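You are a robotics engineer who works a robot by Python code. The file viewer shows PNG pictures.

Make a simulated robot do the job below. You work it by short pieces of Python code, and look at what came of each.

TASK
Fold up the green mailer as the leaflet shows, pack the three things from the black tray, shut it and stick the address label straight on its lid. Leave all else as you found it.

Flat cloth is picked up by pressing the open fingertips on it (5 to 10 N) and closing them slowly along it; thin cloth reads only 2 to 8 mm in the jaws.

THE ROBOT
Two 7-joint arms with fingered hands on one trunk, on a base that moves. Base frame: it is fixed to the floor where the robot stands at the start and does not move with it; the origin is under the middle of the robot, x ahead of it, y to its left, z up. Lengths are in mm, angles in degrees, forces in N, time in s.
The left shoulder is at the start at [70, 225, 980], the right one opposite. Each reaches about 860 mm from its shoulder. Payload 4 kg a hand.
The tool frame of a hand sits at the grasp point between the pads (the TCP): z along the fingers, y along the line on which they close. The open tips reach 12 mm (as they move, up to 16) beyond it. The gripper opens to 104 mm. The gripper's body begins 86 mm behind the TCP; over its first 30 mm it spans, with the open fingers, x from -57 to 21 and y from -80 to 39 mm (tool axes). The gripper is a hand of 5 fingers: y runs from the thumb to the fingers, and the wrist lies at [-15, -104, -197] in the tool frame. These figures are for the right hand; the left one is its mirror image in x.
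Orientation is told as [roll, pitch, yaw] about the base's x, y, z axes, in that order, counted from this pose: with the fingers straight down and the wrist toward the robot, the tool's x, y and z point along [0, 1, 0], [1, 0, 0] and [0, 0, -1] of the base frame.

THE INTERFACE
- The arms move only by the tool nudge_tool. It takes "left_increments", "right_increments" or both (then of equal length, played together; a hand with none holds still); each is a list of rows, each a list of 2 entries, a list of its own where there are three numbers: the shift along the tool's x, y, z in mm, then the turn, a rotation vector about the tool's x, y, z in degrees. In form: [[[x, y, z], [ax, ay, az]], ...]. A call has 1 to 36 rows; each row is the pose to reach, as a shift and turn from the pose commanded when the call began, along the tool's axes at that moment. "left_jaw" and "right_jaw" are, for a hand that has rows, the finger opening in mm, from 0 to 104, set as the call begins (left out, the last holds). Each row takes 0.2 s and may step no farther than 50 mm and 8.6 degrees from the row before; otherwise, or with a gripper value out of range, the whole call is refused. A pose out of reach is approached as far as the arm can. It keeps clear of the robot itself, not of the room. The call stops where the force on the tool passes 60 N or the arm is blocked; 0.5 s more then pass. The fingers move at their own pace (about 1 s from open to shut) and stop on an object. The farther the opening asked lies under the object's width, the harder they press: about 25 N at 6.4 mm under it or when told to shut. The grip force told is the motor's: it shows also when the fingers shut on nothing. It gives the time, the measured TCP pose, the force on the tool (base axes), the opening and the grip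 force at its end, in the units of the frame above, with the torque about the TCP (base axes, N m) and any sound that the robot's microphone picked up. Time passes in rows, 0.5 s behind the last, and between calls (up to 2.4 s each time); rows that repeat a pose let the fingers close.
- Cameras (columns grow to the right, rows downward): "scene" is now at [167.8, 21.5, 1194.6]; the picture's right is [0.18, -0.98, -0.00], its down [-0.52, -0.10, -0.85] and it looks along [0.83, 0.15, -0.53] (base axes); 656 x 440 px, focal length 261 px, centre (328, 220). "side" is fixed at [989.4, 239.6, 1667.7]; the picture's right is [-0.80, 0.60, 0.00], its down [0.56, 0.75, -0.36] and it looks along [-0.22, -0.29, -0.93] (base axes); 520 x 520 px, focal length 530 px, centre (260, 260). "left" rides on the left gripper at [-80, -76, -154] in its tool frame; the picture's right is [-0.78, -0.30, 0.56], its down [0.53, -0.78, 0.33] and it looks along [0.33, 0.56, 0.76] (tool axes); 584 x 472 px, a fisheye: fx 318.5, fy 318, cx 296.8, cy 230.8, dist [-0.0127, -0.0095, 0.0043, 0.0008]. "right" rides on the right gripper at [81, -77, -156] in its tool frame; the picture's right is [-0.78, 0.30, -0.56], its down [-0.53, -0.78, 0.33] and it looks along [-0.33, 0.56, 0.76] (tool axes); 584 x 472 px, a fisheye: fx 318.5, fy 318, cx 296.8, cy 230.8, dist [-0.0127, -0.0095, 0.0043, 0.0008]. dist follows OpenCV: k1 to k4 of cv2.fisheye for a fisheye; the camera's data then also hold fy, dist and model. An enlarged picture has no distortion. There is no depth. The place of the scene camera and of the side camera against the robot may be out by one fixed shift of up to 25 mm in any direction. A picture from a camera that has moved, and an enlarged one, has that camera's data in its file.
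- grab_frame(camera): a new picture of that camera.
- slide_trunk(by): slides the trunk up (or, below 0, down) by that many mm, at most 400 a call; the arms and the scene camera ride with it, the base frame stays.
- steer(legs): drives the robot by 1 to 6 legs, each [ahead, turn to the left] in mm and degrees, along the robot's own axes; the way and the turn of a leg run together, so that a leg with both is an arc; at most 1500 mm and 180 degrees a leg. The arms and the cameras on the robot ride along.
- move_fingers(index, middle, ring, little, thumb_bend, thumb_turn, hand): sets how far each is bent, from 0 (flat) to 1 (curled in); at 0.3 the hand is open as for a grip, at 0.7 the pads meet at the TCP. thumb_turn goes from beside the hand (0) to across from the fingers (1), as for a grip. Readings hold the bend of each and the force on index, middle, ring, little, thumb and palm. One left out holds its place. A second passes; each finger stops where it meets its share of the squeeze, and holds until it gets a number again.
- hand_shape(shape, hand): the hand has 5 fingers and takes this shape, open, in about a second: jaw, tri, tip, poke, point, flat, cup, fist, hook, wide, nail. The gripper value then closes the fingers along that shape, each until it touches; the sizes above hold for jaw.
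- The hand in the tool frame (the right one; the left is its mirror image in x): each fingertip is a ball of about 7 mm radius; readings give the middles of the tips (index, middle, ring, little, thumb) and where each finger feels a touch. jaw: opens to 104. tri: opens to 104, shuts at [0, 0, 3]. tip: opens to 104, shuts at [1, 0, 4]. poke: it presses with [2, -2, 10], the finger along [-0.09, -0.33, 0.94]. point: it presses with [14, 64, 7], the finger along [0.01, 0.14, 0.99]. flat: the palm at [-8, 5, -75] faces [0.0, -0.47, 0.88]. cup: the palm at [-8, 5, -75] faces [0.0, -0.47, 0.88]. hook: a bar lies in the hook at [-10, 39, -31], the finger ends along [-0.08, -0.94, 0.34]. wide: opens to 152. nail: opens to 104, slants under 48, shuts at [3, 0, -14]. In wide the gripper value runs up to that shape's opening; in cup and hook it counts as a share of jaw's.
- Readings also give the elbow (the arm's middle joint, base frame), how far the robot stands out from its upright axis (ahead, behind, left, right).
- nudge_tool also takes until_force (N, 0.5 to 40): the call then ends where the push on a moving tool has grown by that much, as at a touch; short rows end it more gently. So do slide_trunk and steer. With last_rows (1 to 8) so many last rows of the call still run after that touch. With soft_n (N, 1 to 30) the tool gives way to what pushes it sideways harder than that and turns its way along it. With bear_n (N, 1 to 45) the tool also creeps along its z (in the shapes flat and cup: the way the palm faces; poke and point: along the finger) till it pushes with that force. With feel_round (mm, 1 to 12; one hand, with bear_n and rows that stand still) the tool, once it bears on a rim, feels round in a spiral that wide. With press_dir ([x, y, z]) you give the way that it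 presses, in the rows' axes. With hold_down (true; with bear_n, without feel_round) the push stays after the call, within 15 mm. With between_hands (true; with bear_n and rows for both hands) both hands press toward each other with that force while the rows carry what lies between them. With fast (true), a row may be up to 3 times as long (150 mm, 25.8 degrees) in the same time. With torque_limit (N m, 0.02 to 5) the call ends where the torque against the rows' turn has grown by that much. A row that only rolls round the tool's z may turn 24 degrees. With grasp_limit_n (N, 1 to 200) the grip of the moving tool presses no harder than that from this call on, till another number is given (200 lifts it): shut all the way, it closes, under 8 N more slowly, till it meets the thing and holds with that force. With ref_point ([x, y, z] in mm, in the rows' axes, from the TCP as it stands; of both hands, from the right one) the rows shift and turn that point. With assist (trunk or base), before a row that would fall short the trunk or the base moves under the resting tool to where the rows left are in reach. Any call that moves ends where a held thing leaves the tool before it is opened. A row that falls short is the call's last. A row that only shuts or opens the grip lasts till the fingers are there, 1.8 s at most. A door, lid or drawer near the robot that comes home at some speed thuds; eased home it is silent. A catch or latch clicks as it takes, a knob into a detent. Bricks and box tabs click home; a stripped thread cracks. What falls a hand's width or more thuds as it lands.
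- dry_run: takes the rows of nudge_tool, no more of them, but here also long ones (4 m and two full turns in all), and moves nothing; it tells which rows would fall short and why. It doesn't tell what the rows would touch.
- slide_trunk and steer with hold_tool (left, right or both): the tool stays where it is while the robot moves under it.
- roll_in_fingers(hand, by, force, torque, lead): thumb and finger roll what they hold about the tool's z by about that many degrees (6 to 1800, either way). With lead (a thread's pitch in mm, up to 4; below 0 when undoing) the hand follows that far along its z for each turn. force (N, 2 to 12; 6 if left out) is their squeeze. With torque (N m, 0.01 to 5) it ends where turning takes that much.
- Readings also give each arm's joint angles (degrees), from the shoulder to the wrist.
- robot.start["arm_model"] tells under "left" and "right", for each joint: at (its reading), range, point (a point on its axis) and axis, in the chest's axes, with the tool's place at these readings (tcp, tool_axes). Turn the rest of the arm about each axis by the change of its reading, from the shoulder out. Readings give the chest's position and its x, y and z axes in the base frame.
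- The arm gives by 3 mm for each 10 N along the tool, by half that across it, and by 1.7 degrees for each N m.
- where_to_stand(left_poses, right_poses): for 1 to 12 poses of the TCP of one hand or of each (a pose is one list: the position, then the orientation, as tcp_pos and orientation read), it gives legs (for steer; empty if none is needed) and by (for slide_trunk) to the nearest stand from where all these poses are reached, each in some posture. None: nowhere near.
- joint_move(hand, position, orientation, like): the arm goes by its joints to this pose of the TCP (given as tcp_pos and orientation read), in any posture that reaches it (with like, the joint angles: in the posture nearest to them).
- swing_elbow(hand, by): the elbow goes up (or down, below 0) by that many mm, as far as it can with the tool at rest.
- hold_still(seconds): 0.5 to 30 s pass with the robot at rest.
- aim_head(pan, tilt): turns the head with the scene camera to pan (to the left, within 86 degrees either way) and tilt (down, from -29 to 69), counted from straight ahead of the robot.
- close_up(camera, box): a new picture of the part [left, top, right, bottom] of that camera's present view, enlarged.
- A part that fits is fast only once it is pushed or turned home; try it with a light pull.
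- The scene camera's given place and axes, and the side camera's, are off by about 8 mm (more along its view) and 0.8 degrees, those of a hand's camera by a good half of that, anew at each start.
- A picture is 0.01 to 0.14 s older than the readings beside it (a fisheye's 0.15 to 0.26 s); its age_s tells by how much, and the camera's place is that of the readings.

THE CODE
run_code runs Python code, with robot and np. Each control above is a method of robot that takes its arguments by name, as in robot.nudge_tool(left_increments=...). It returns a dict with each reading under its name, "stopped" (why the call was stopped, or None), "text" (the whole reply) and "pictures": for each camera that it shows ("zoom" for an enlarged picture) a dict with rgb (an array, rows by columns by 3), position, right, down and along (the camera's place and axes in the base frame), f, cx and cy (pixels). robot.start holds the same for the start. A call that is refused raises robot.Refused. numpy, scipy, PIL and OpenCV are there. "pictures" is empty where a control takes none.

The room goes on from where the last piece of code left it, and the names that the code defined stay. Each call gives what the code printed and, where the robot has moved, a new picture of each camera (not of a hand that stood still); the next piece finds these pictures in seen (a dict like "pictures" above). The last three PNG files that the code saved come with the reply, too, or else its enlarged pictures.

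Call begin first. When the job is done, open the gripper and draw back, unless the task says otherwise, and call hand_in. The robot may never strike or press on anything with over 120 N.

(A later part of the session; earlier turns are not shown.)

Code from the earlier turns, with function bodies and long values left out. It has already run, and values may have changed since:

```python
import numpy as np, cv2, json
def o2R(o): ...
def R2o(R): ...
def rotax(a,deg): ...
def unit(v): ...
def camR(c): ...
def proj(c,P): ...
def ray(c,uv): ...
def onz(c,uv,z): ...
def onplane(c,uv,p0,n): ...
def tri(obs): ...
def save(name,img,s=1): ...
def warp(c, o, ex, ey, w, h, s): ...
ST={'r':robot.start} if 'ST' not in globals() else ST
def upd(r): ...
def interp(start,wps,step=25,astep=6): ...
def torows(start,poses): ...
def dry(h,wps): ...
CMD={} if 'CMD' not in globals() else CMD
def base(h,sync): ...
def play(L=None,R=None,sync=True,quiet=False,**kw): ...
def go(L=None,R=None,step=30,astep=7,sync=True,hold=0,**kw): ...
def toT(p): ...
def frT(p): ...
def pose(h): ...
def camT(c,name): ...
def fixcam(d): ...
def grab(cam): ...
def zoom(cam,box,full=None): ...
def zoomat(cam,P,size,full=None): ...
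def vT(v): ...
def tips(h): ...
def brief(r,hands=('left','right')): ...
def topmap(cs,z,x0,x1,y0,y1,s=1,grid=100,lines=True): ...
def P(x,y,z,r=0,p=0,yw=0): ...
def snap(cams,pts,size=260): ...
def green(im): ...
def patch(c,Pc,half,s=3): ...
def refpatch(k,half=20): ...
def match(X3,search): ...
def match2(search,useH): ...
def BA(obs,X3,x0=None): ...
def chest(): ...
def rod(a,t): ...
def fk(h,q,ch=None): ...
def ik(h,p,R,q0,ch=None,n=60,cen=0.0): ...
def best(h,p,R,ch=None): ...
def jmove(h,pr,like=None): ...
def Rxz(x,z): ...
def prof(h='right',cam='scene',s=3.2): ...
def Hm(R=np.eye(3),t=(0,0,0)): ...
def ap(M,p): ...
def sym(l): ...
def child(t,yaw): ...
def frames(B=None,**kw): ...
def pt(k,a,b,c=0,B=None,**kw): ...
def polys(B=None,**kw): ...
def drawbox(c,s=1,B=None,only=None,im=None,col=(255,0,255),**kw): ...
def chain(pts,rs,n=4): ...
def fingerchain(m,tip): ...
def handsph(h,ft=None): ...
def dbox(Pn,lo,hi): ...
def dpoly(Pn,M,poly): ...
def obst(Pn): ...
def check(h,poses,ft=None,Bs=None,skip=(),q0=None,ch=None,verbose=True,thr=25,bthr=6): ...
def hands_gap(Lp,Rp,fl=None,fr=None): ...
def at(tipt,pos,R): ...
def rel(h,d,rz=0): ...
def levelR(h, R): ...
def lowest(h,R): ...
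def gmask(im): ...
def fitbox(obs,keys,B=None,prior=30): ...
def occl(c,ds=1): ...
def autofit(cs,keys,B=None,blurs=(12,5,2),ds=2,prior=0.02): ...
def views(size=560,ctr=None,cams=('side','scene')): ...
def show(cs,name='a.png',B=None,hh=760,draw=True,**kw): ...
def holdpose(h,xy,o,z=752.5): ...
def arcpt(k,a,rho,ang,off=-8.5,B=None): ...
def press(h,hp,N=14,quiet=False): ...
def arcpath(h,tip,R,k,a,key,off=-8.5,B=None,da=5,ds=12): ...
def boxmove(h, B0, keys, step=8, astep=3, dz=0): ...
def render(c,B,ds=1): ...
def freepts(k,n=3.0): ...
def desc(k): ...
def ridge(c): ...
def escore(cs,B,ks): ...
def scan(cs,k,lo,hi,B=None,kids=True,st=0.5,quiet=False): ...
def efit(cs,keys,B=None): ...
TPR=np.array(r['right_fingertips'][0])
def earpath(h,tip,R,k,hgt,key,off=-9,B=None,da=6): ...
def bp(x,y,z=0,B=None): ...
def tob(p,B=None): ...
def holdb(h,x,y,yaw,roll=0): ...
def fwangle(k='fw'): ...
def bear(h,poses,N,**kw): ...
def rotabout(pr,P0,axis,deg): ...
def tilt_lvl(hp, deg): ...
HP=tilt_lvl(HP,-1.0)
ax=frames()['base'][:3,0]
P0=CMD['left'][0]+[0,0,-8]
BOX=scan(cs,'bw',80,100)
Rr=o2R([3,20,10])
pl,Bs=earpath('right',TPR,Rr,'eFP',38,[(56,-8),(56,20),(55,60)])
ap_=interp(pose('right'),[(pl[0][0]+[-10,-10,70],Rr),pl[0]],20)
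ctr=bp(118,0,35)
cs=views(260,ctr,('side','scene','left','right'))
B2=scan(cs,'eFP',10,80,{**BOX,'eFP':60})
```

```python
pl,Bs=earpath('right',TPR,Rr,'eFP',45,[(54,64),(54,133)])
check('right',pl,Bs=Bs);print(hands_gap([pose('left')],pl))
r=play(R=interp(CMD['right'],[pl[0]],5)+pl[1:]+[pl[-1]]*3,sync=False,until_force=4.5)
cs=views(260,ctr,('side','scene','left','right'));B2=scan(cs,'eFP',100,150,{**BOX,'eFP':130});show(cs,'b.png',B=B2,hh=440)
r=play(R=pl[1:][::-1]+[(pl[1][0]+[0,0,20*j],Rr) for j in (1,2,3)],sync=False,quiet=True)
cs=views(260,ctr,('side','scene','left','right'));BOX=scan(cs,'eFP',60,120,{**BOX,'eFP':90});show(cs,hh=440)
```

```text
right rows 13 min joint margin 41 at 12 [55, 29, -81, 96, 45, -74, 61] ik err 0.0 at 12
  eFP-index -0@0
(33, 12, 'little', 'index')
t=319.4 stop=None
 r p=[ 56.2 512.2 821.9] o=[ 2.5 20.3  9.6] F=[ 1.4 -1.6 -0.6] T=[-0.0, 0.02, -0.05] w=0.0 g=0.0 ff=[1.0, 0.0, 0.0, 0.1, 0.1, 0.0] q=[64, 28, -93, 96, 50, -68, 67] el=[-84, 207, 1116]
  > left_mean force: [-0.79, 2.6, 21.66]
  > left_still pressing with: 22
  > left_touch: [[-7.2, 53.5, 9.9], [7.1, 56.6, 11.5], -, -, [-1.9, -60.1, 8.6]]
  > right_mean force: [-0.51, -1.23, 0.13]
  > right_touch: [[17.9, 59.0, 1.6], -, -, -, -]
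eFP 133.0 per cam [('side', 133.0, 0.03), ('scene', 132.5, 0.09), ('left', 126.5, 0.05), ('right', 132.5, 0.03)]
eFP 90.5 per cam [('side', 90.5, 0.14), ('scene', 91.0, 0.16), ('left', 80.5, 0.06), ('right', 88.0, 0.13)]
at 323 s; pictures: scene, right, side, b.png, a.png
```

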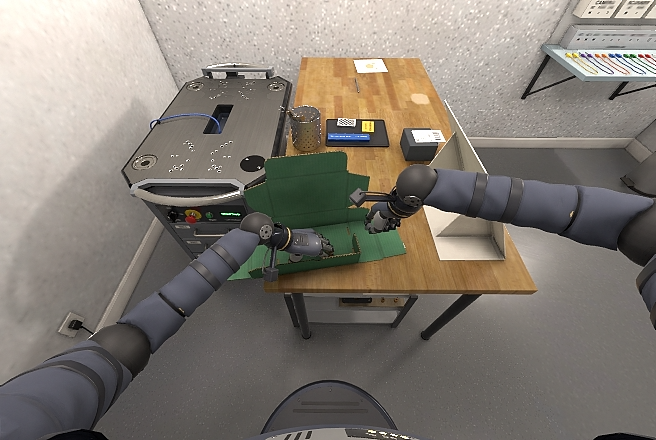

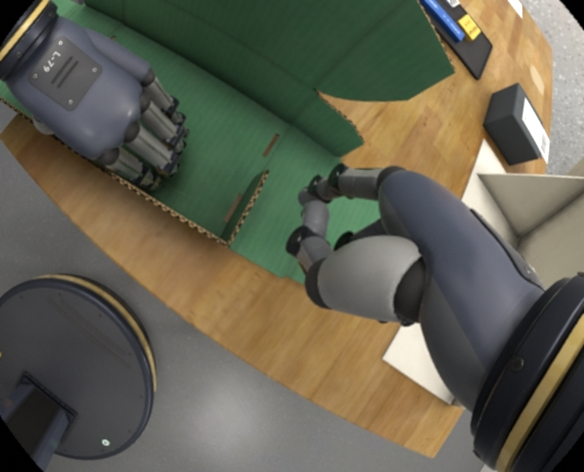

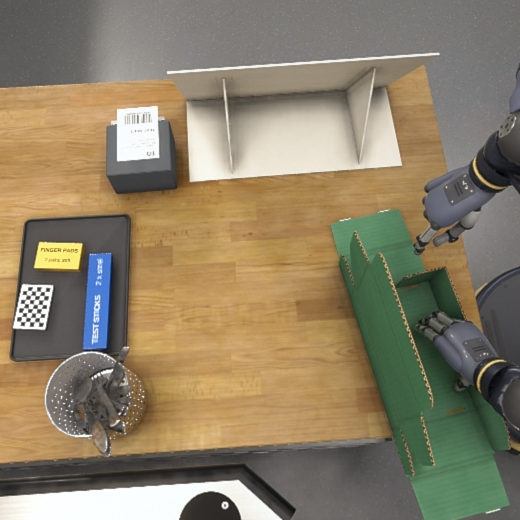

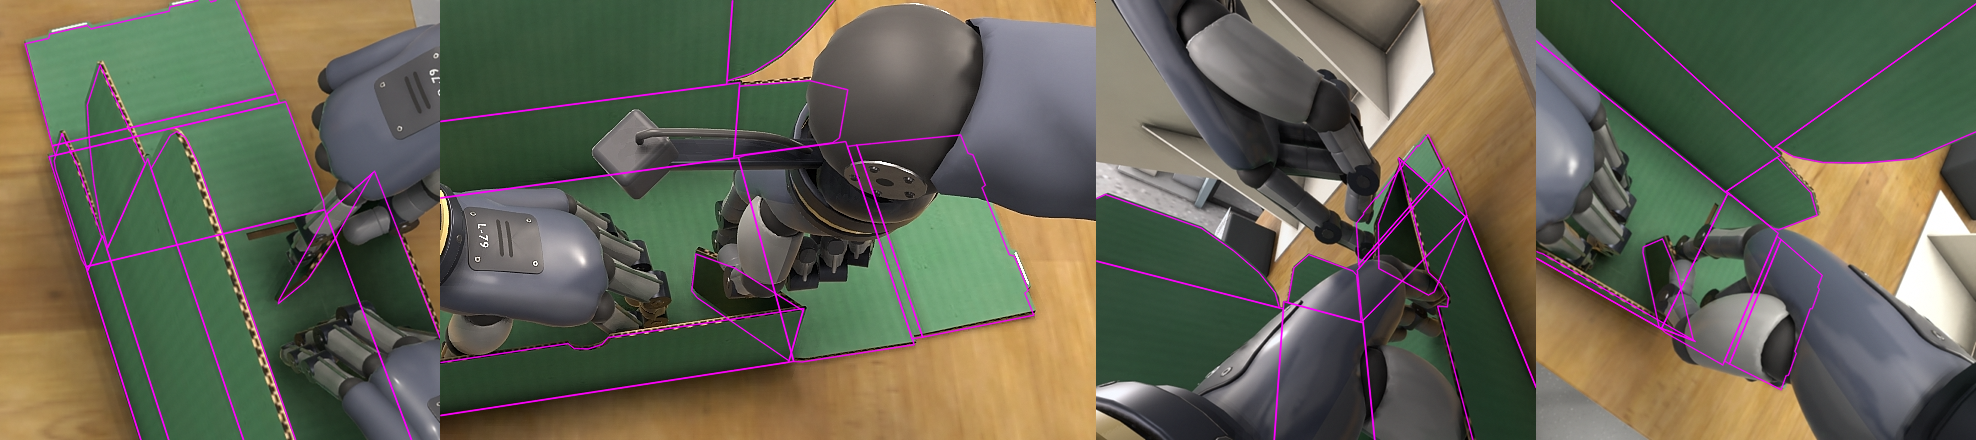

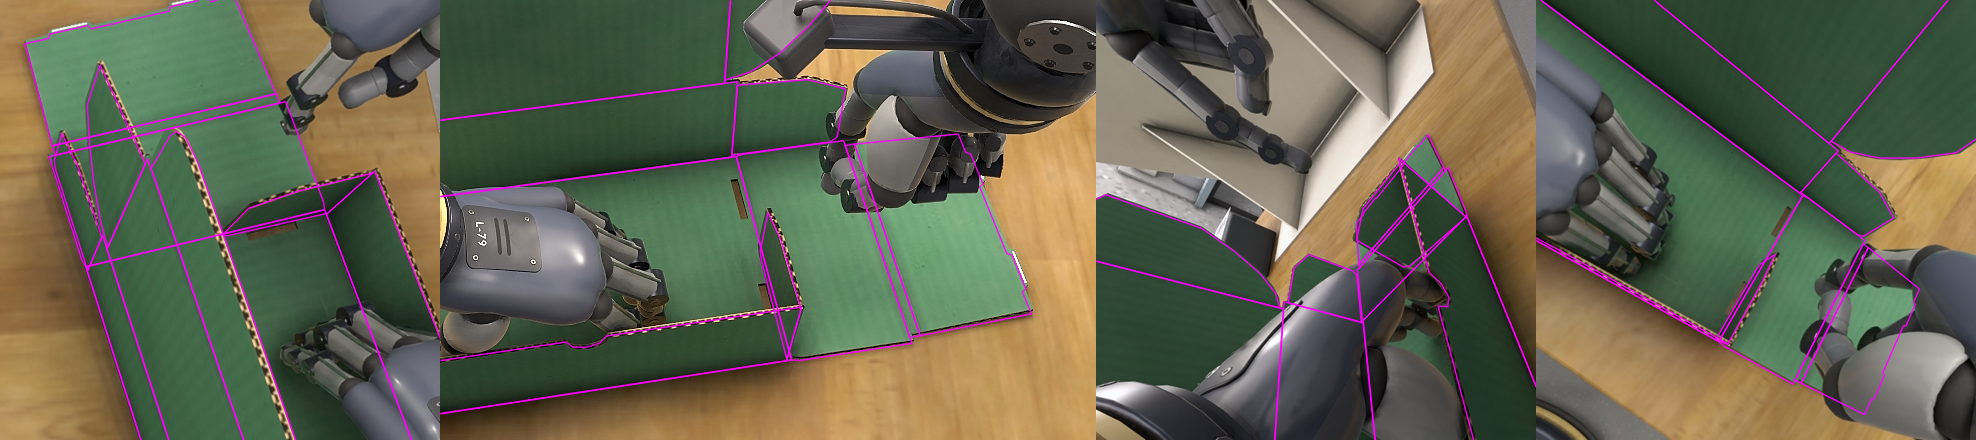

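```python
r=go(R=(pose('right')[0]+[-20,-40,20],pose('right')[1]),quiet=True)
r=go(L=(pose('left')[0]+[0,0,12],pose('left')[1]),step=6,quiet=True)
BOX.update(fw=91.5)
for y in (10,18,24,30):
    HP=holdb('left',-22,y,-90);o=check('left',[HP],verbose=False,bthr=15);print(y,{(k[0],str(k[1])):round(float(v[0]),1) for k,v in o.items() if k[0] not in ('base','table')})
HP=tilt_lvl(holdb('left',-22,18,-90),-0.6)
r=go(L=(HP[0]+[0,0,8],HP[1]),step=10,quiet=True)
r=go(L=(HP[0]+[0,0,1],HP[1]),step=4,quiet=True,sync=False)
r=bear('left',[CMD['left']]*6,18)
cs=views(560,bp(0,0,90),('side','scene'));BOX=autofit(cs,['x','y','yaw','bw','lid'],BOX,blurs=(5,2));BOX=scan(cs,'fw',75,105,kids=False);BOX=scan(cs,'bw',75,105);show(cs,hh=560)
```

```text
10 {('bw', 'little'): 13.6, ('lid', 'wrist'): 10.3, ('lid', 'palm'): 11.3, ('lid', 'little'): 13.3, ('tuck', 'wrist'): 12.7, ('dM', 'wrist'): 7.1, ('dM', 'arm'): 12.1}
18 {('bw', 'little'): 5.6, ('lid', 'wrist'): 2.8, ('lid', 'arm'): 7.9, ('lid', 'palm'): 3.3, ('lid', 'little'): 5.3, ('tuck', 'wrist'): 5.5, ('tuck', 'arm'): 10.6, ('dM', 'wrist'): -0.8, ('dM', 'arm'): 4.2}
24 {('bw', 'palm'): 14.7, ('bw', 'ring'): 14.4, ('bw', 'little'): -0.4, ('lid', 'wrist'): -2.8, ('lid', 'arm'): 2.4, ('lid', 'palm'): -2.7, ('lid', 'little'): -0.7, ('tuck', 'wrist'): 0.2, ('tuck', 'arm'): 5.4, ('dM', 'wrist'): -6.8, ('dM', 'arm'): -1.8}
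30 {('bw', 'palm'): 13.5, ('bw', 'ring'): 8.4, ('bw', 'little'): -6.4, ('lid', 'arm'): -3.0, ('lid', 'wrist'): -8.1, ('lid', 'palm'): -8.7, ('lid', 'little'): -6.7, ('lid', 'ring'): 9.9, ('tuck', 'wrist'): -4.8, ('tuck', 'arm'): 0.3, ('dM', 'wrist'): -12.7, ('dM', 'arm'): -7.7}
t=329.0 stop=None
 l p=[141.3 647.4 763.6] o=[  0.6  -1.9 -79.2] F=[-2.4  3.1 18.8] T=[-0.16, -0.07, 0.0] w=94.8 g=0.0 ff=[0.0, 11.1, 0.1, 0.0, 7.5, 0.1] q=[38, 16, -41, 60, 69, -64, -66] el=[-150, 872, 1003]
  > left_mean force: [-1.04, 1.95, 14.82]
  > left_still pressing with: 18
  > left_touch: [-, [8.4, 56.3, 12.3], -, -, [-1.2, -58.2, 7.8]]
  > right_mean force: [-0.07, 0.01, 0.06]
{'x': 126.2, 'y': 624.2, 'yaw': -79.5, 'bw': 86.9, 'lid': 0.9} cost 597
fw 86.0 per cam [('side', 86.5, 0.1), ('scene', 86.0, 0.29)]
bw 86.5 per cam [('side', 86.5, 0.09), ('scene', 86.0, 0.11)]
at 329 s; pictures: scene, right, left, side, a.png
```

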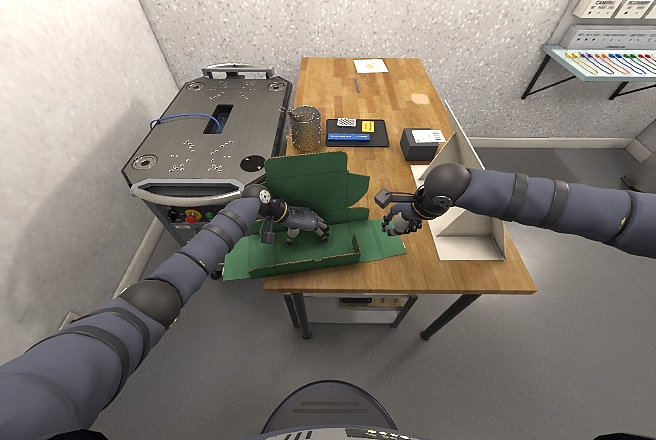

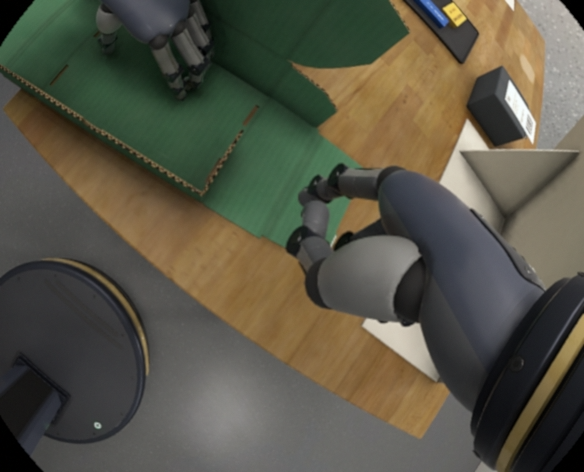

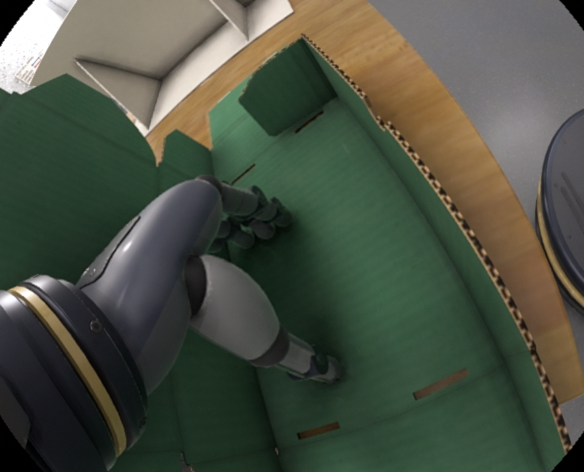

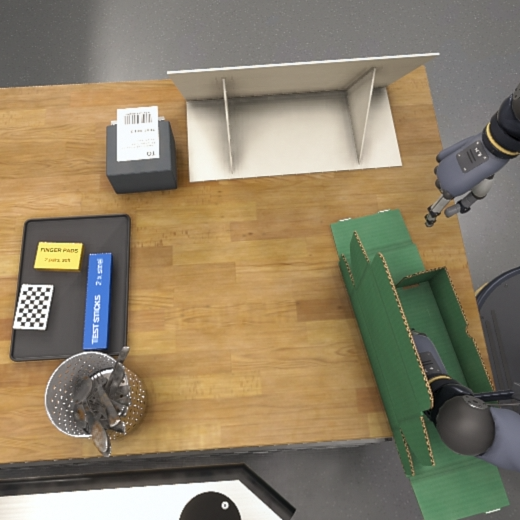

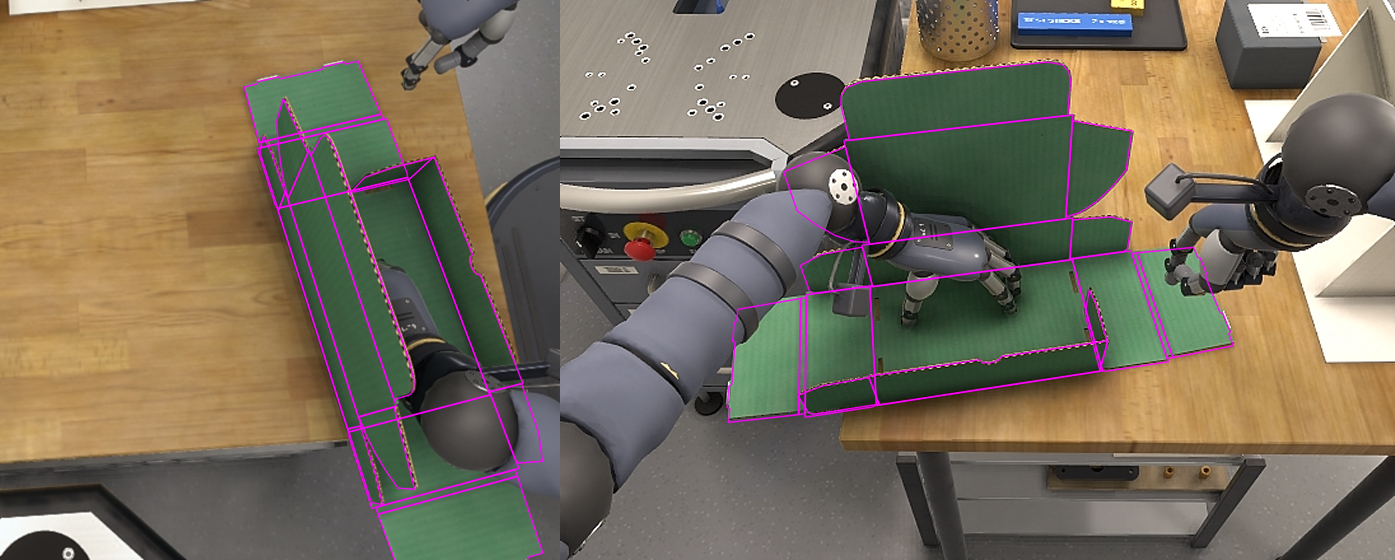

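```python
BOX.update(lid=0.0,bw=86.7)
Rr=o2R([9,17,5])
pl,Bs=earpath('right',TPR,Rr,'eBP',38,[(58,-10),(57,20),(55,60)])
ex=frames()['base'][:3,0]
ap_=interp(pose('right'),[(pl[0][0]+ex*45+[-60,0,60],Rr),(pl[0][0]+ex*35+[0,0,5],Rr),pl[0]],15)
check('right',ap_+pl,Bs=[BOX]*len(ap_)+Bs,thr=45)
```

```text
right rows 30 min joint margin 37 at 0 [68, 46, -86, 107, 59, -70, 57] ik err 0.0 at 29
  eBP-index -0@22; eBP-thumb 5@15; table-index 32@15
at 329 s; pictures: none, as the robot has not moved
```

```python
r=play(R=ap_,quiet=True)
r=play(R=pl[1:]+[pl[-1]]*3,sync=False,until_force=4)
cs=views(260,ctr,('side','scene','left','right'));B2=scan(cs,'eBP',0,80,{**BOX,'eBP':60});B2=scan(cs,'bw',75,105,B2);show(cs,'b.png',B=B2,hh=440)
if not r['stopped'] and B2['eBP']>50:
    BOX=B2
    pl,Bs=earpath('right',TPR,Rr,'eBP',44,[(54,64),(54,134)])
    o=check('right',pl,Bs=Bs);print(hands_gap([pose('left')],pl))
```

```text
t=336.2 stop=None
 r p=[129.8 463.  809.5] o=[ 9.3 17.   5. ] F=[0.8 0.3 0.2] T=[0.0, 0.0, -0.06] w=95.8 g=0.1 ff=[1.0, 0.1, 0.1, 0.0, 0.0, 0.0] q=[63, 33, -90, 84, 56, -55, 60] el=[-92, 181, 1118]
  > left_mean force: [-0.72, 3.59, 17.4]
  > left_still pressing with: 18
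  > left_touch: [-, [7.7, 56.4, 12.3], -, -, [-2.9, -62.3, 7.5]]
  > right_mean force: [0.17, -1.3, -0.1]
  > right_touch: [[18.3, 57.8, 1.9], -, -, -, -]
eBP 58.5 per cam [('side', 15.5, 0.02), ('scene', 59.0, 0.09), ('left', 58.0, 0.07), ('right', 58.0, 0.04)]
bw 89.5 per cam [('side', 89.5, 0.03), ('scene', 88.0, 0.02), ('left', 89.5, 0.03), ('right', 90.0, 0.02)]
right rows 13 min joint margin 47 at 12 [52, 24, -74, 84, 44, -68, 60] ik err 0.0 at 12
  eBP-index 0@0
(34, 12, 'middle', 'index')
at 336 s; pictures: scene, right, side, b.png
```

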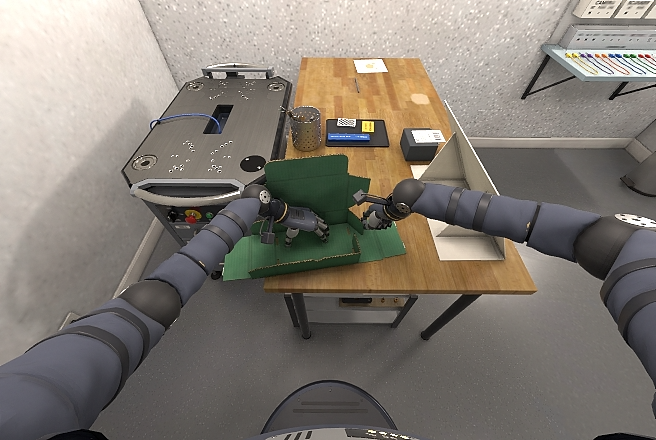

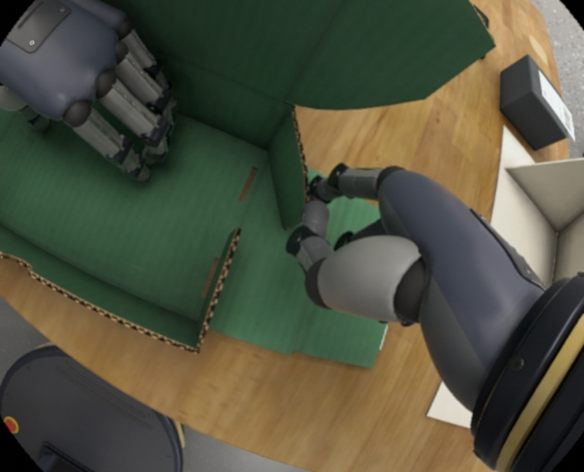

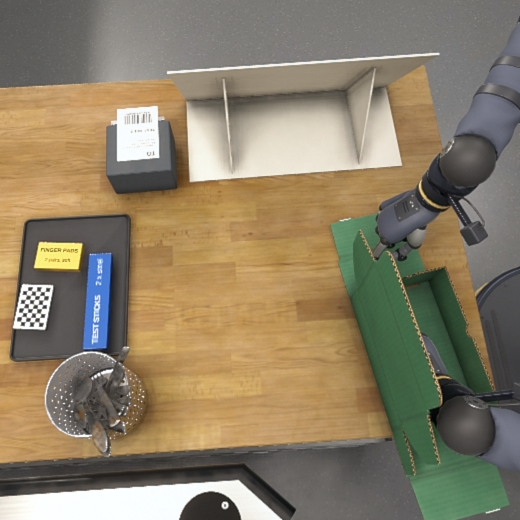

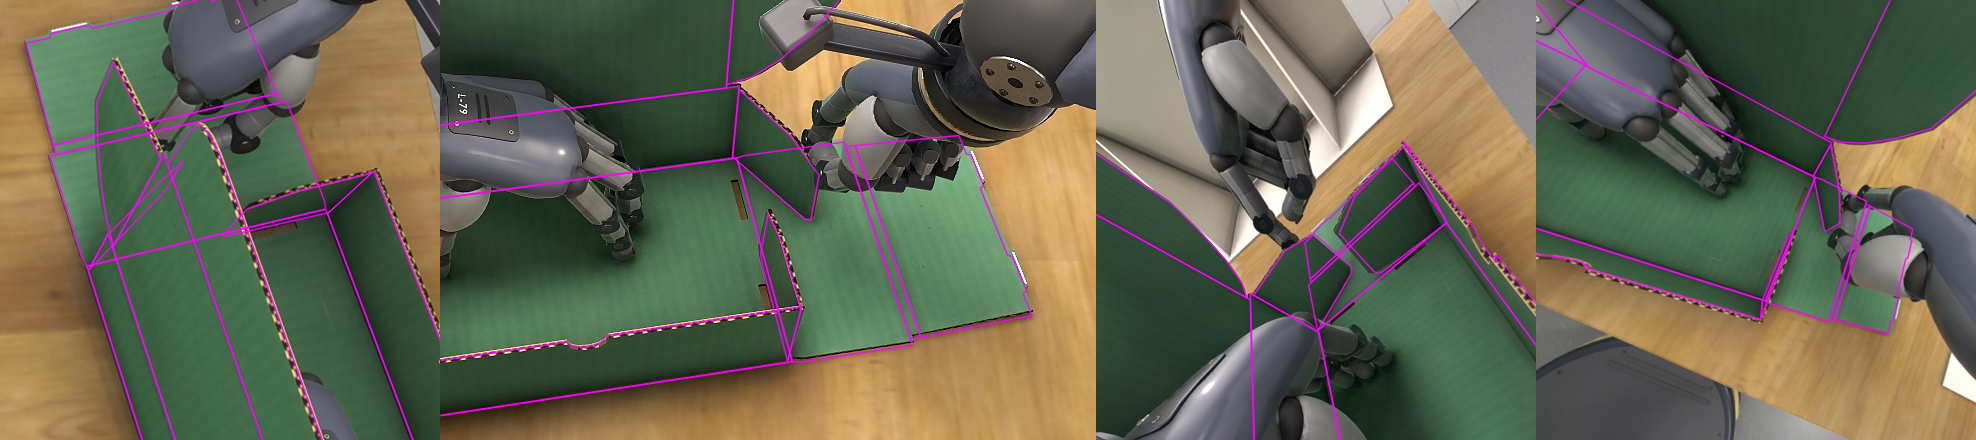

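```python
r=play(R=interp(CMD['right'],[pl[0]],5)+pl[1:]+[pl[-1]]*3,sync=False,until_force=4)
cs=views(260,ctr,('scene','left','right'));B2=scan(cs,'bw',75,105,BOX);B2=scan(cs,'eBP',100,150,B2);show(cs,'b.png',B=B2,hh=440)
r=play(R=pl[1:][::-1]+[(pl[1][0]+np.array([-8,-8,20])*j,Rr) for j in (1,2,3)],sync=False,quiet=True)
cs=views(260,ctr,('scene','left','right'));BOX=scan(cs,'bw',75,105,B2);BOX=scan(cs,'eBP',60,120);BOX=scan(cs,'eFP',60,120);show(cs,hh=440)
```

```text
t=340.1 stop=None
 r p=[113.  528.1 814.7] o=[ 9.3 17.   5. ] F=[ 0.1 -1.4 -0.6] T=[-0.02, -0.02, -0.11] w=0.2 g=0.0 ff=[1.0, 0.0, 0.1, 0.0, 0.0, 0.0] q=[63, 26, -91, 85, 52, -59, 68] el=[-78, 218, 1111]
  > left_mean force: [-0.95, 3.8, 17.44]
  > left_still pressing with: 18
  > left_touch: [-, [8.3, 57.4, 12.3], -, -, [-2.6, -61.8, 7.2]]
  > right_mean force: [-0.29, -0.68, 0.09]
  > right_touch: [[18.7, 68.1, -3.4], -, -, -, -]
bw 87.5 per cam [('scene', 105.0, 0.0), ('left', 87.5, 0.02), ('right', 87.5, 0.01)]
eBP 133.0 per cam [('scene', 133.0, 0.03), ('left', 132.5, 0.03), ('right', 146.5, 0.03)]
bw 85.5 per cam [('scene', 86.0, 0.01), ('left', 85.0, 0.02), ('right', 87.5, 0.01)]
eBP 89.0 per cam [('scene', 90.0, 0.16), ('left', 91.0, 0.07), ('right', 86.0, 0.1)]
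eFP 87.5 per cam [('scene', 89.0, 0.15), ('left', 99.5, 0.06), ('right', 87.0, 0.15)]
at 344 s; pictures: scene, right, side, b.png, a.png
```

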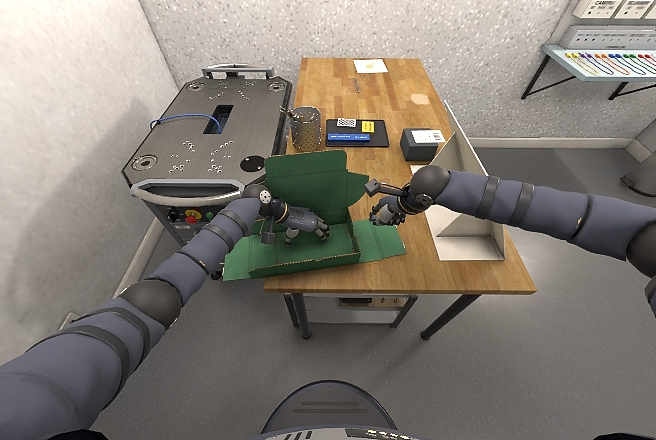

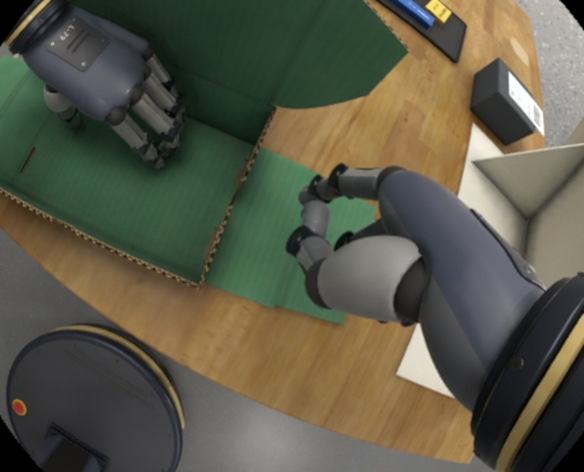

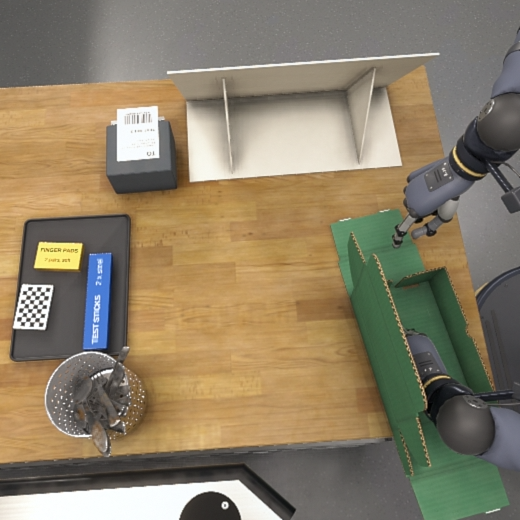

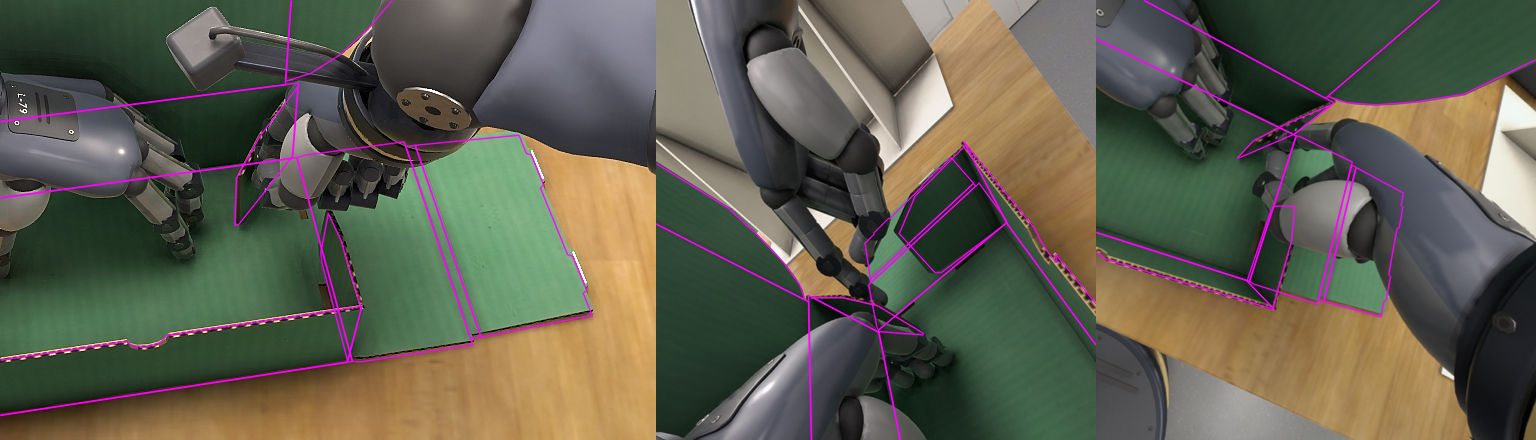

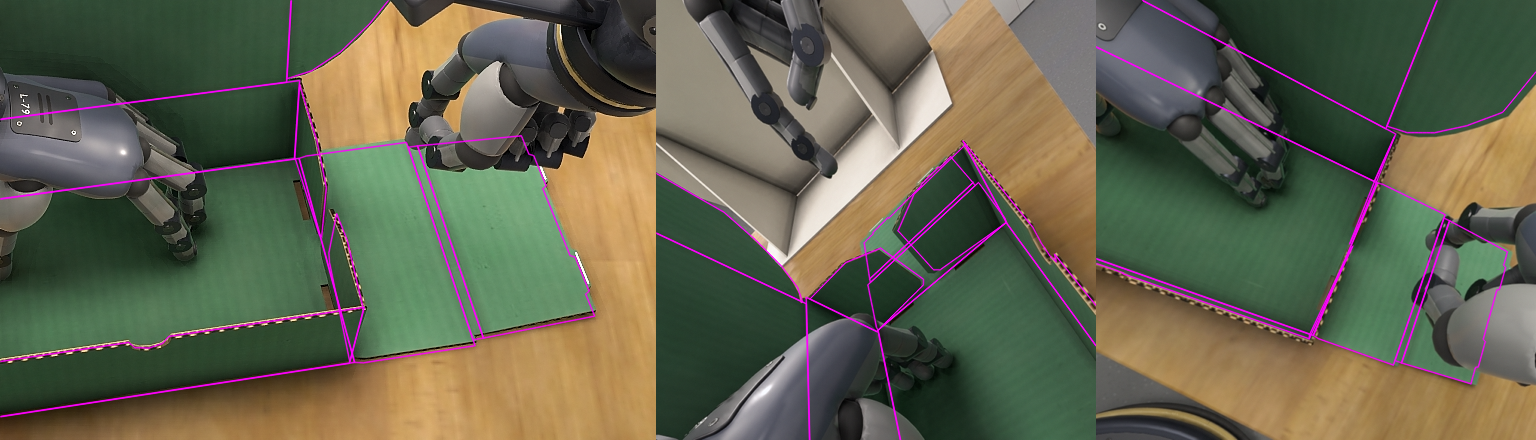

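```python
BOX.update(eBP=90,eFP=89.5,bw=86,fw=86)
r=go(R=P(20,400,930,0,5,30),quiet=True)
r=go(L=[(pose('left')[0]+[-12,-2,25],pose('left')[1]),(pose('left')[0]+[-35,-5,110],pose('left')[1]),P(0,800,920,0,5,-30)],quiet=True)
r=upd(robot.hand_shape(shape='point',hand='left'));r=upd(robot.hand_shape(shape='jaw',hand='right'))
r=play(R=[pose('right')]*4,right_jaw=95,quiet=True);TPL=np.array(r['left_fingertips'][0]);print(TPL)
HP=tilt_lvl(holdb('right',25,-8,75),-0.8)
rp=interp(pose('right'),[(HP[0]+[-10,0,110],HP[1]),(HP[0]+[0,0,25],HP[1])]);check('right',rp+[HP],thr=45,bthr=12)
r=play(R=rp,quiet=True);r=press('right',HP,18)
cs=views(560,bp(0,0,90),('side','scene'));BOX=autofit(cs,['x','y','yaw','bw'],BOX,blurs=(5,2));BOX=scan(cs,'fw',75,105,kids=False)
Rf=o2R([-3,20,0]);Rb=o2R([-9,17,10])
for k,Rq in (('eFM',Rf),('eBM',Rb)):
    pl,Bs=earpath('left',TPL,Rq,k,38,[(57,-12),(56,20),(55,60)]);pl2,Bs2=earpath('left',TPL,Rq,k,45,[(54,64),(54,135)])
    check('left',pl+pl2,Bs=Bs+Bs2);print(hands_gap(pl+pl2,[pose('right')]))
```

```text
[-13.5  58.7   3.4]
right rows 15 min joint margin 21 at 0 [66, 57, -85, 123, 52, -57, 38] ik err 0.0 at 14
  base-index 2@14; base-middle 2@14; base-ring 7@14; base-thumb 1@14; table-index 4@14; table-little 26@14; table-middle 5@14; table-ring 9@14; table-thumb 3@14
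t=359.3 stop=None
 r p=[122.1 598.8 763.1] o=[-0.5 -1.4 85.5] F=[-1.4 -2.  17.4] T=[-0.03, -0.02, 0.0] w=93.3 g=1.0 ff=[2.5, 6.8, 0.1, 0.0, 8.5, 0.0] q=[58, 13, -90, 57, 101, -41, -58] el=[-76, 286, 1080]
  > left_mean force: [0.14, 0.18, -0.11]
  > right_mean force: [-2.26, -1.13, 15.09]
  > right_still pressing with: 18
  > right_touch: [[5.1, 50.3, 11.0], [-8.5, 54.5, 10.0], -, -, [1.7, -61.6, 8.2]]
{'x': 127.6, 'y': 624.0, 'yaw': -79.4, 'bw': 86.2} cost 537
fw 84.5 per cam [('side', 84.5, 0.1), ('scene', 84.5, 0.25)]
left rows 27 min joint margin 23 at 0 [5, 44, -32, 121, 30, -83, 44] ik err 0.0 at 0
  eFM-index -4@0
(53, 26, 'index', 'index')
left rows 27 min joint margin 39 at 0 [28, 30, -28, 84, 33, -76, 35] ik err 0.0 at 0
  eBM-index -2@0
(42, 26, 'index', 'middle')
at 359 s; pictures: scene, right, left, side, 518_zoom.png, 520_zoom.png
```

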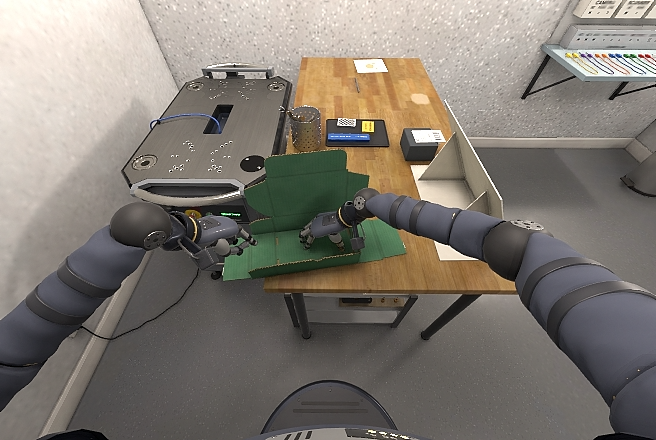

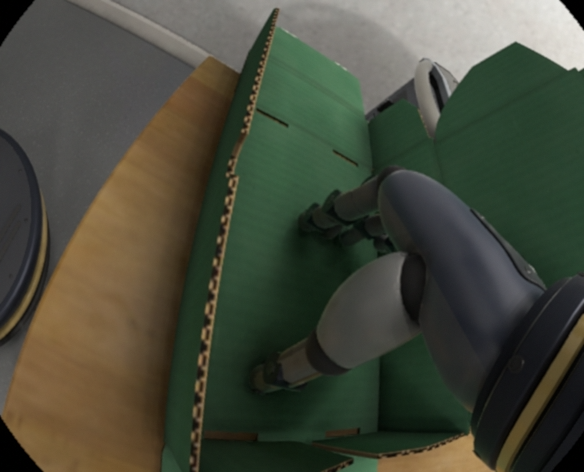

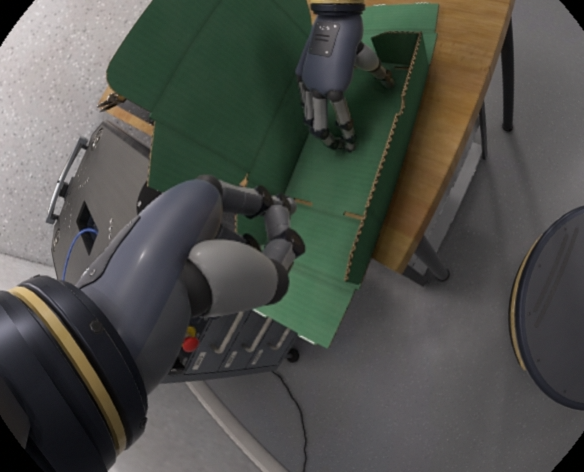

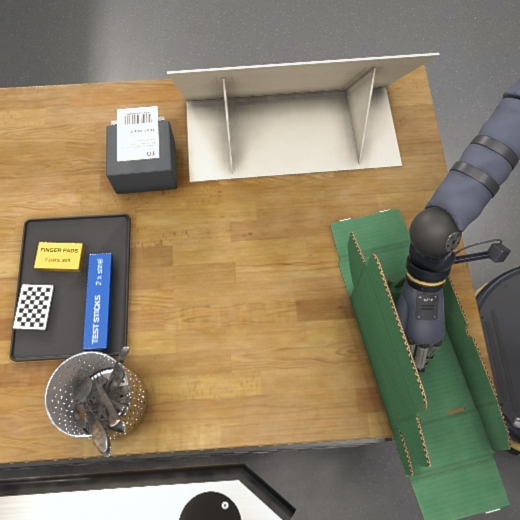

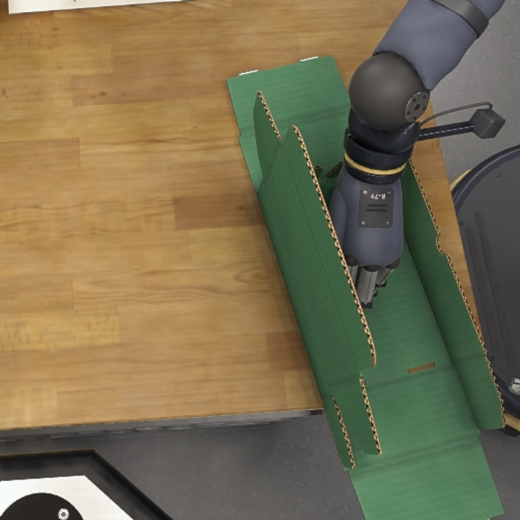

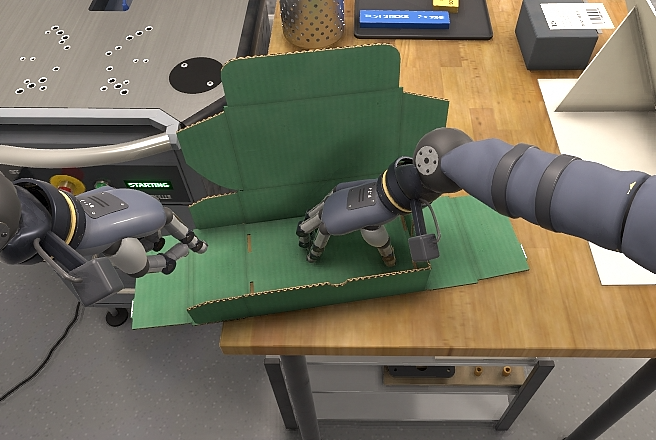

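```python
def foldear(h,k,Rq,appr,amax=135):
    global BOX
    K='L' if h=='left' else 'R';w='fw' if k[1]=='F' else 'bw';tip=np.array(ST['r'][h+'_fingertips'][0])
    ctr=bp(118 if k[2]=='P' else -118,0,35)
    pl,Bs=earpath(h,tip,Rq,k,38,[(57,-14),(56,20),(55,60)])
    ap_=interp(pose(h),[(pl[0][0]+np.array(d),Rq) for d in appr]+[pl[0]],18)
    o=check(h,ap_,thr=30)
    if any(v[0]<0 for v in o.values()): print('approach not clear');return
    r=play(**{K:ap_},quiet=True);tip=np.array(ST['r'][h+'_fingertips'][0]);print(tip)
    pl,Bs=earpath(h,tip,Rq,k,38,[(57,-14),(56,20),(55,60)])
    r=play(**{K:pl+[pl[-1]]*2},sync=False,until_force=4)
    if r['stopped']: return
    cs=views(260,ctr,('scene','left','right'));B2=scan(cs,k,0,80,BOX)
    if B2[k]<48: show(cs,B=B2,hh=440);return
    pl,Bs=earpath(h,tip,Rq,k,45,[(54,64),(54,amax)])
    r=play(**{K:interp(CMD[h],[pl[0]],5)+pl[1:]+[pl[-1]]*3},sync=False,until_force=4)
    if r['stopped']: return
    cs=views(260,ctr,('scene','left','right'));B2=scan(cs,k,100,150,B2);show(cs,'b.png',B=B2,hh=440)
    r=play(**{K:pl[1:][::-1]+[(pl[1][0]+np.array([-6,8 if h=='left' else -8,20])*j,Rq) for j in (1,2,3)]},sync=False,quiet=True)
    cs=views(260,ctr,('scene','left','right'));BOX=scan(cs,k,60,120,B2);BOX=scan(cs[:1],w,75,100,kids=(w=='bw'));show(cs,hh=440)
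foldear('left','eFM',Rf,[(-12,10,70)],136)
```

```text
left rows 10 min joint margin 13 at 5 [29, 63, -54, 131, 44, -80, 62] ik err 0.0 at 0
  
[-13.5  58.7   3.4]
t=366.5 stop=None
 l p=[ 12.5 779.6 815.7] o=[-2.8 19.8  0.4] F=[-0.2  1.1  0.4] T=[0.0, 0.01, 0.03] w=0.0 g=0.1 ff=[0.8, 0.0, 0.0, 0.0, 0.1, 0.1] q=[14, 34, -29, 110, 29, -88, 36] el=[-275, 966, 980]
  > left_mean force: [0.6, 0.9, 0.22]
  > left_touch: [[-19.4, 64.3, -16.5], -, -, -, -]
  > right_mean force: [-1.94, -0.85, 17.72]
  > right_still pressing with: 18
  > right_touch: [[5.8, 54.0, 10.9], [-7.9, 54.2, 11.5], -, -, [1.2, -60.2, 8.0]]
eFM 69.5 per cam [('scene', 0.0, 0.09), ('left', 69.0, 0.09), ('right', 69.0, 0.06)]
t=370.8 stop=None
 l p=[ 27.9 714.2 822.2] o=[-2.8 19.8  0.4] F=[-0.1  1.   1.1] T=[0.02, 0.0, 0.08] w=96.1 g=0.0 ff=[1.0, 0.1, 0.0, 0.0, 0.0, 0.1] q=[19, 25, -35, 107, 23, -92, 40] el=[-241, 921, 967]
  > left_mean force: [0.54, 0.68, -0.01]
  > left_touch: [[-18.9, 60.7, 1.3], -, -, -, -]
  > right_mean force: [-2.2, -0.96, 17.52]
  > right_still pressing with: 18
  > right_touch: [[6.0, 49.7, 10.9], [-8.6, 53.4, 11.0], -, -, [0.0, -57.0, 8.4]]
eFM 135.0 per cam [('scene', 135.0, 0.07), ('left', 139.0, 0.04), ('right', 126.0, 0.05)]
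eFM 93.5 per cam [('scene', 93.5, 0.17), ('left', 92.0, 0.18), ('right', 99.0, 0.09)]
fw 90.0 per cam [('scene', 90.0, 0.22)]
at 375 s; pictures: scene, left, side, b.png, a.png
```

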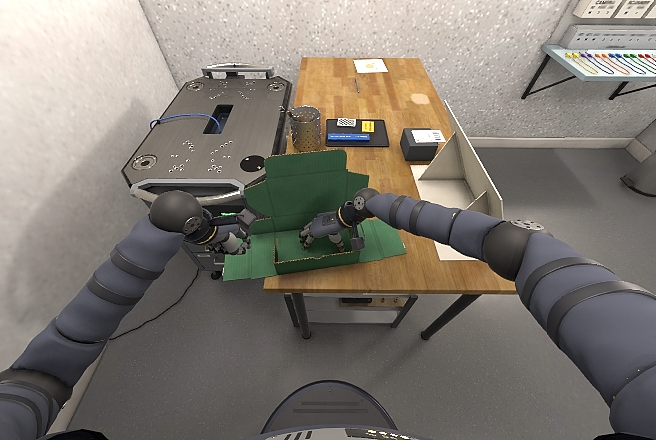

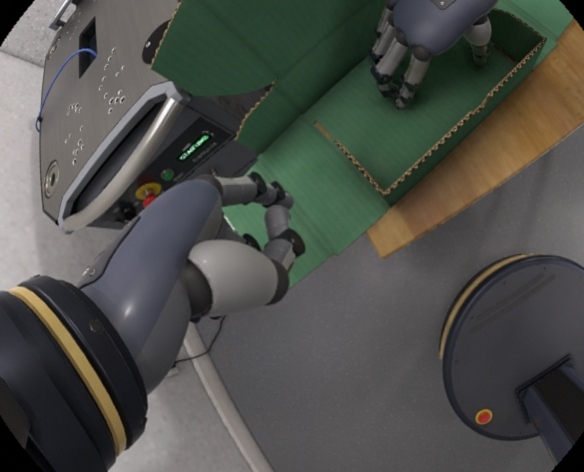

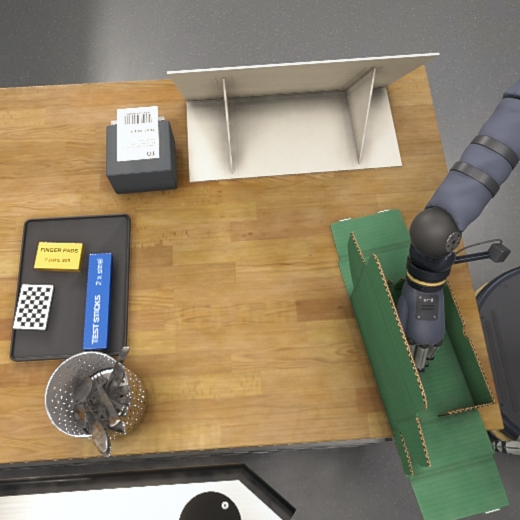

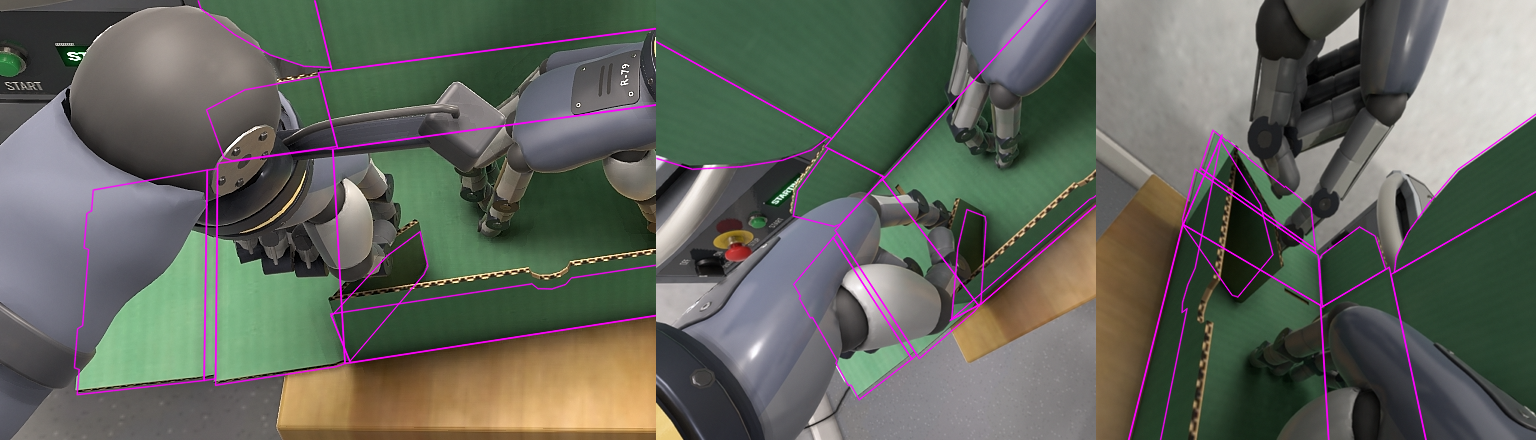

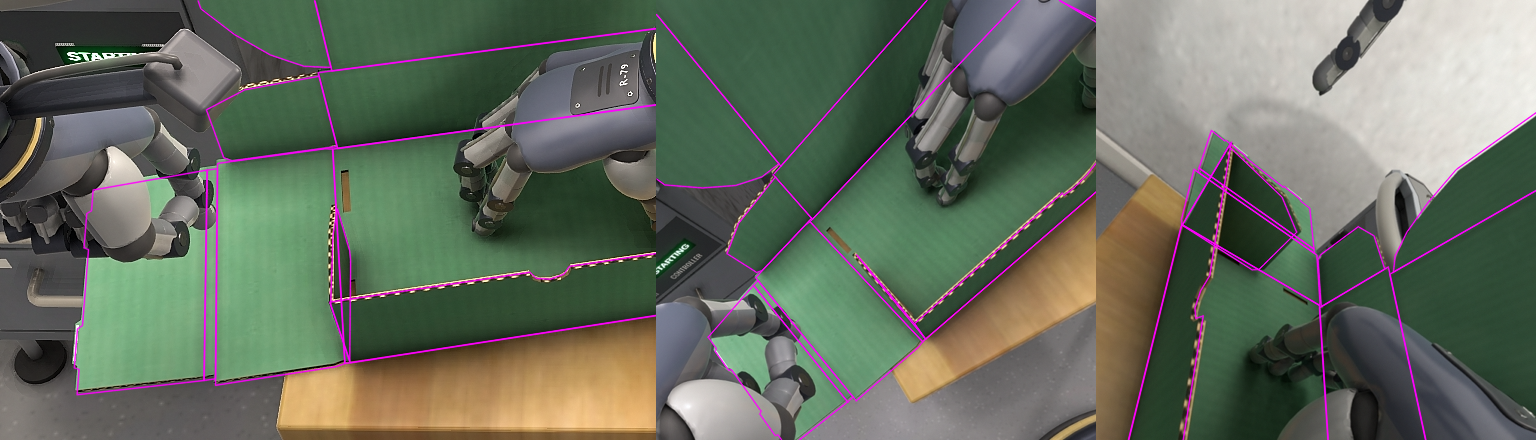

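```python
ex=frames()['base'][:3,0]
foldear('left','eBM',Rb,[-ex*45+[-60,0,60],-ex*35+[0,0,5]],135)
```

```text
left rows 12 min joint margin 27 at 0 [22, 47, -33, 116, 43, -88, 45] ik err 0.0 at 0
  eBM-thumb 2@11
[-14.6  61.3  -0.6]
t=382.0 stop=None
 l p=[ 70.2 780.3 806.1] o=[-9.  17.1 10. ] F=[0.1 0.8 0.8] T=[-0.01, -0.03, 0.04] w=0.1 g=0.1 ff=[0.7, 0.1, 0.0, 0.0, 0.0, 0.1] q=[16, 28, -24, 100, 27, -82, 40] el=[-261, 939, 972]
  > left_mean force: [0.85, 0.37, 0.31]
  > left_touch: [[-17.4, 59.6, 3.7], -, -, -, -]
  > right_mean force: [-2.05, -0.49, 17.2]
  > right_still pressing with: 18
  > right_touch: [[6.4, 53.4, 11.6], [-8.0, 54.6, 11.0], -, -, [1.3, -60.3, 7.9]]
eBM 63.0 per cam [('scene', 61.5, 0.04), ('left', 63.5, 0.06), ('right', 65.5, 0.04)]
t=385.9 stop=None
 l p=[ 82.4 714.1 814.6] o=[-8.9 17.1 10. ] F=[-0.4  1.8 -0.1] T=[0.01, -0.02, 0.02] w=0.1 g=0.1 ff=[1.1, 0.0, 0.1, 0.0, 0.0, 0.0] q=[20, 20, -29, 98, 21, -86, 44] el=[-233, 898, 963]
  > left_mean force: [0.21, 1.51, 0.39]
  > left_touch: [[-18.5, 69.0, -2.4], -, -, -, -]
  > right_mean force: [-1.82, -0.6, 17.52]
  > right_still pressing with: 18
  > right_touch: [[5.5, 52.8, 11.5], [-8.7, 54.8, 10.3], -, -, [0.5, -61.5, 7.6]]
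eBM 135.0 per cam [('scene', 135.0, 0.04), ('left', 134.5, 0.03), ('right', 102.0, 0.03)]
eBM 91.5 per cam [('scene', 91.5, 0.16), ('left', 91.5, 0.16), ('right', 92.0, 0.1)]
bw 86.0 per cam [('scene', 86.0, 0.03)]
at 389 s; pictures: scene, left, side, b.png, a.png
```

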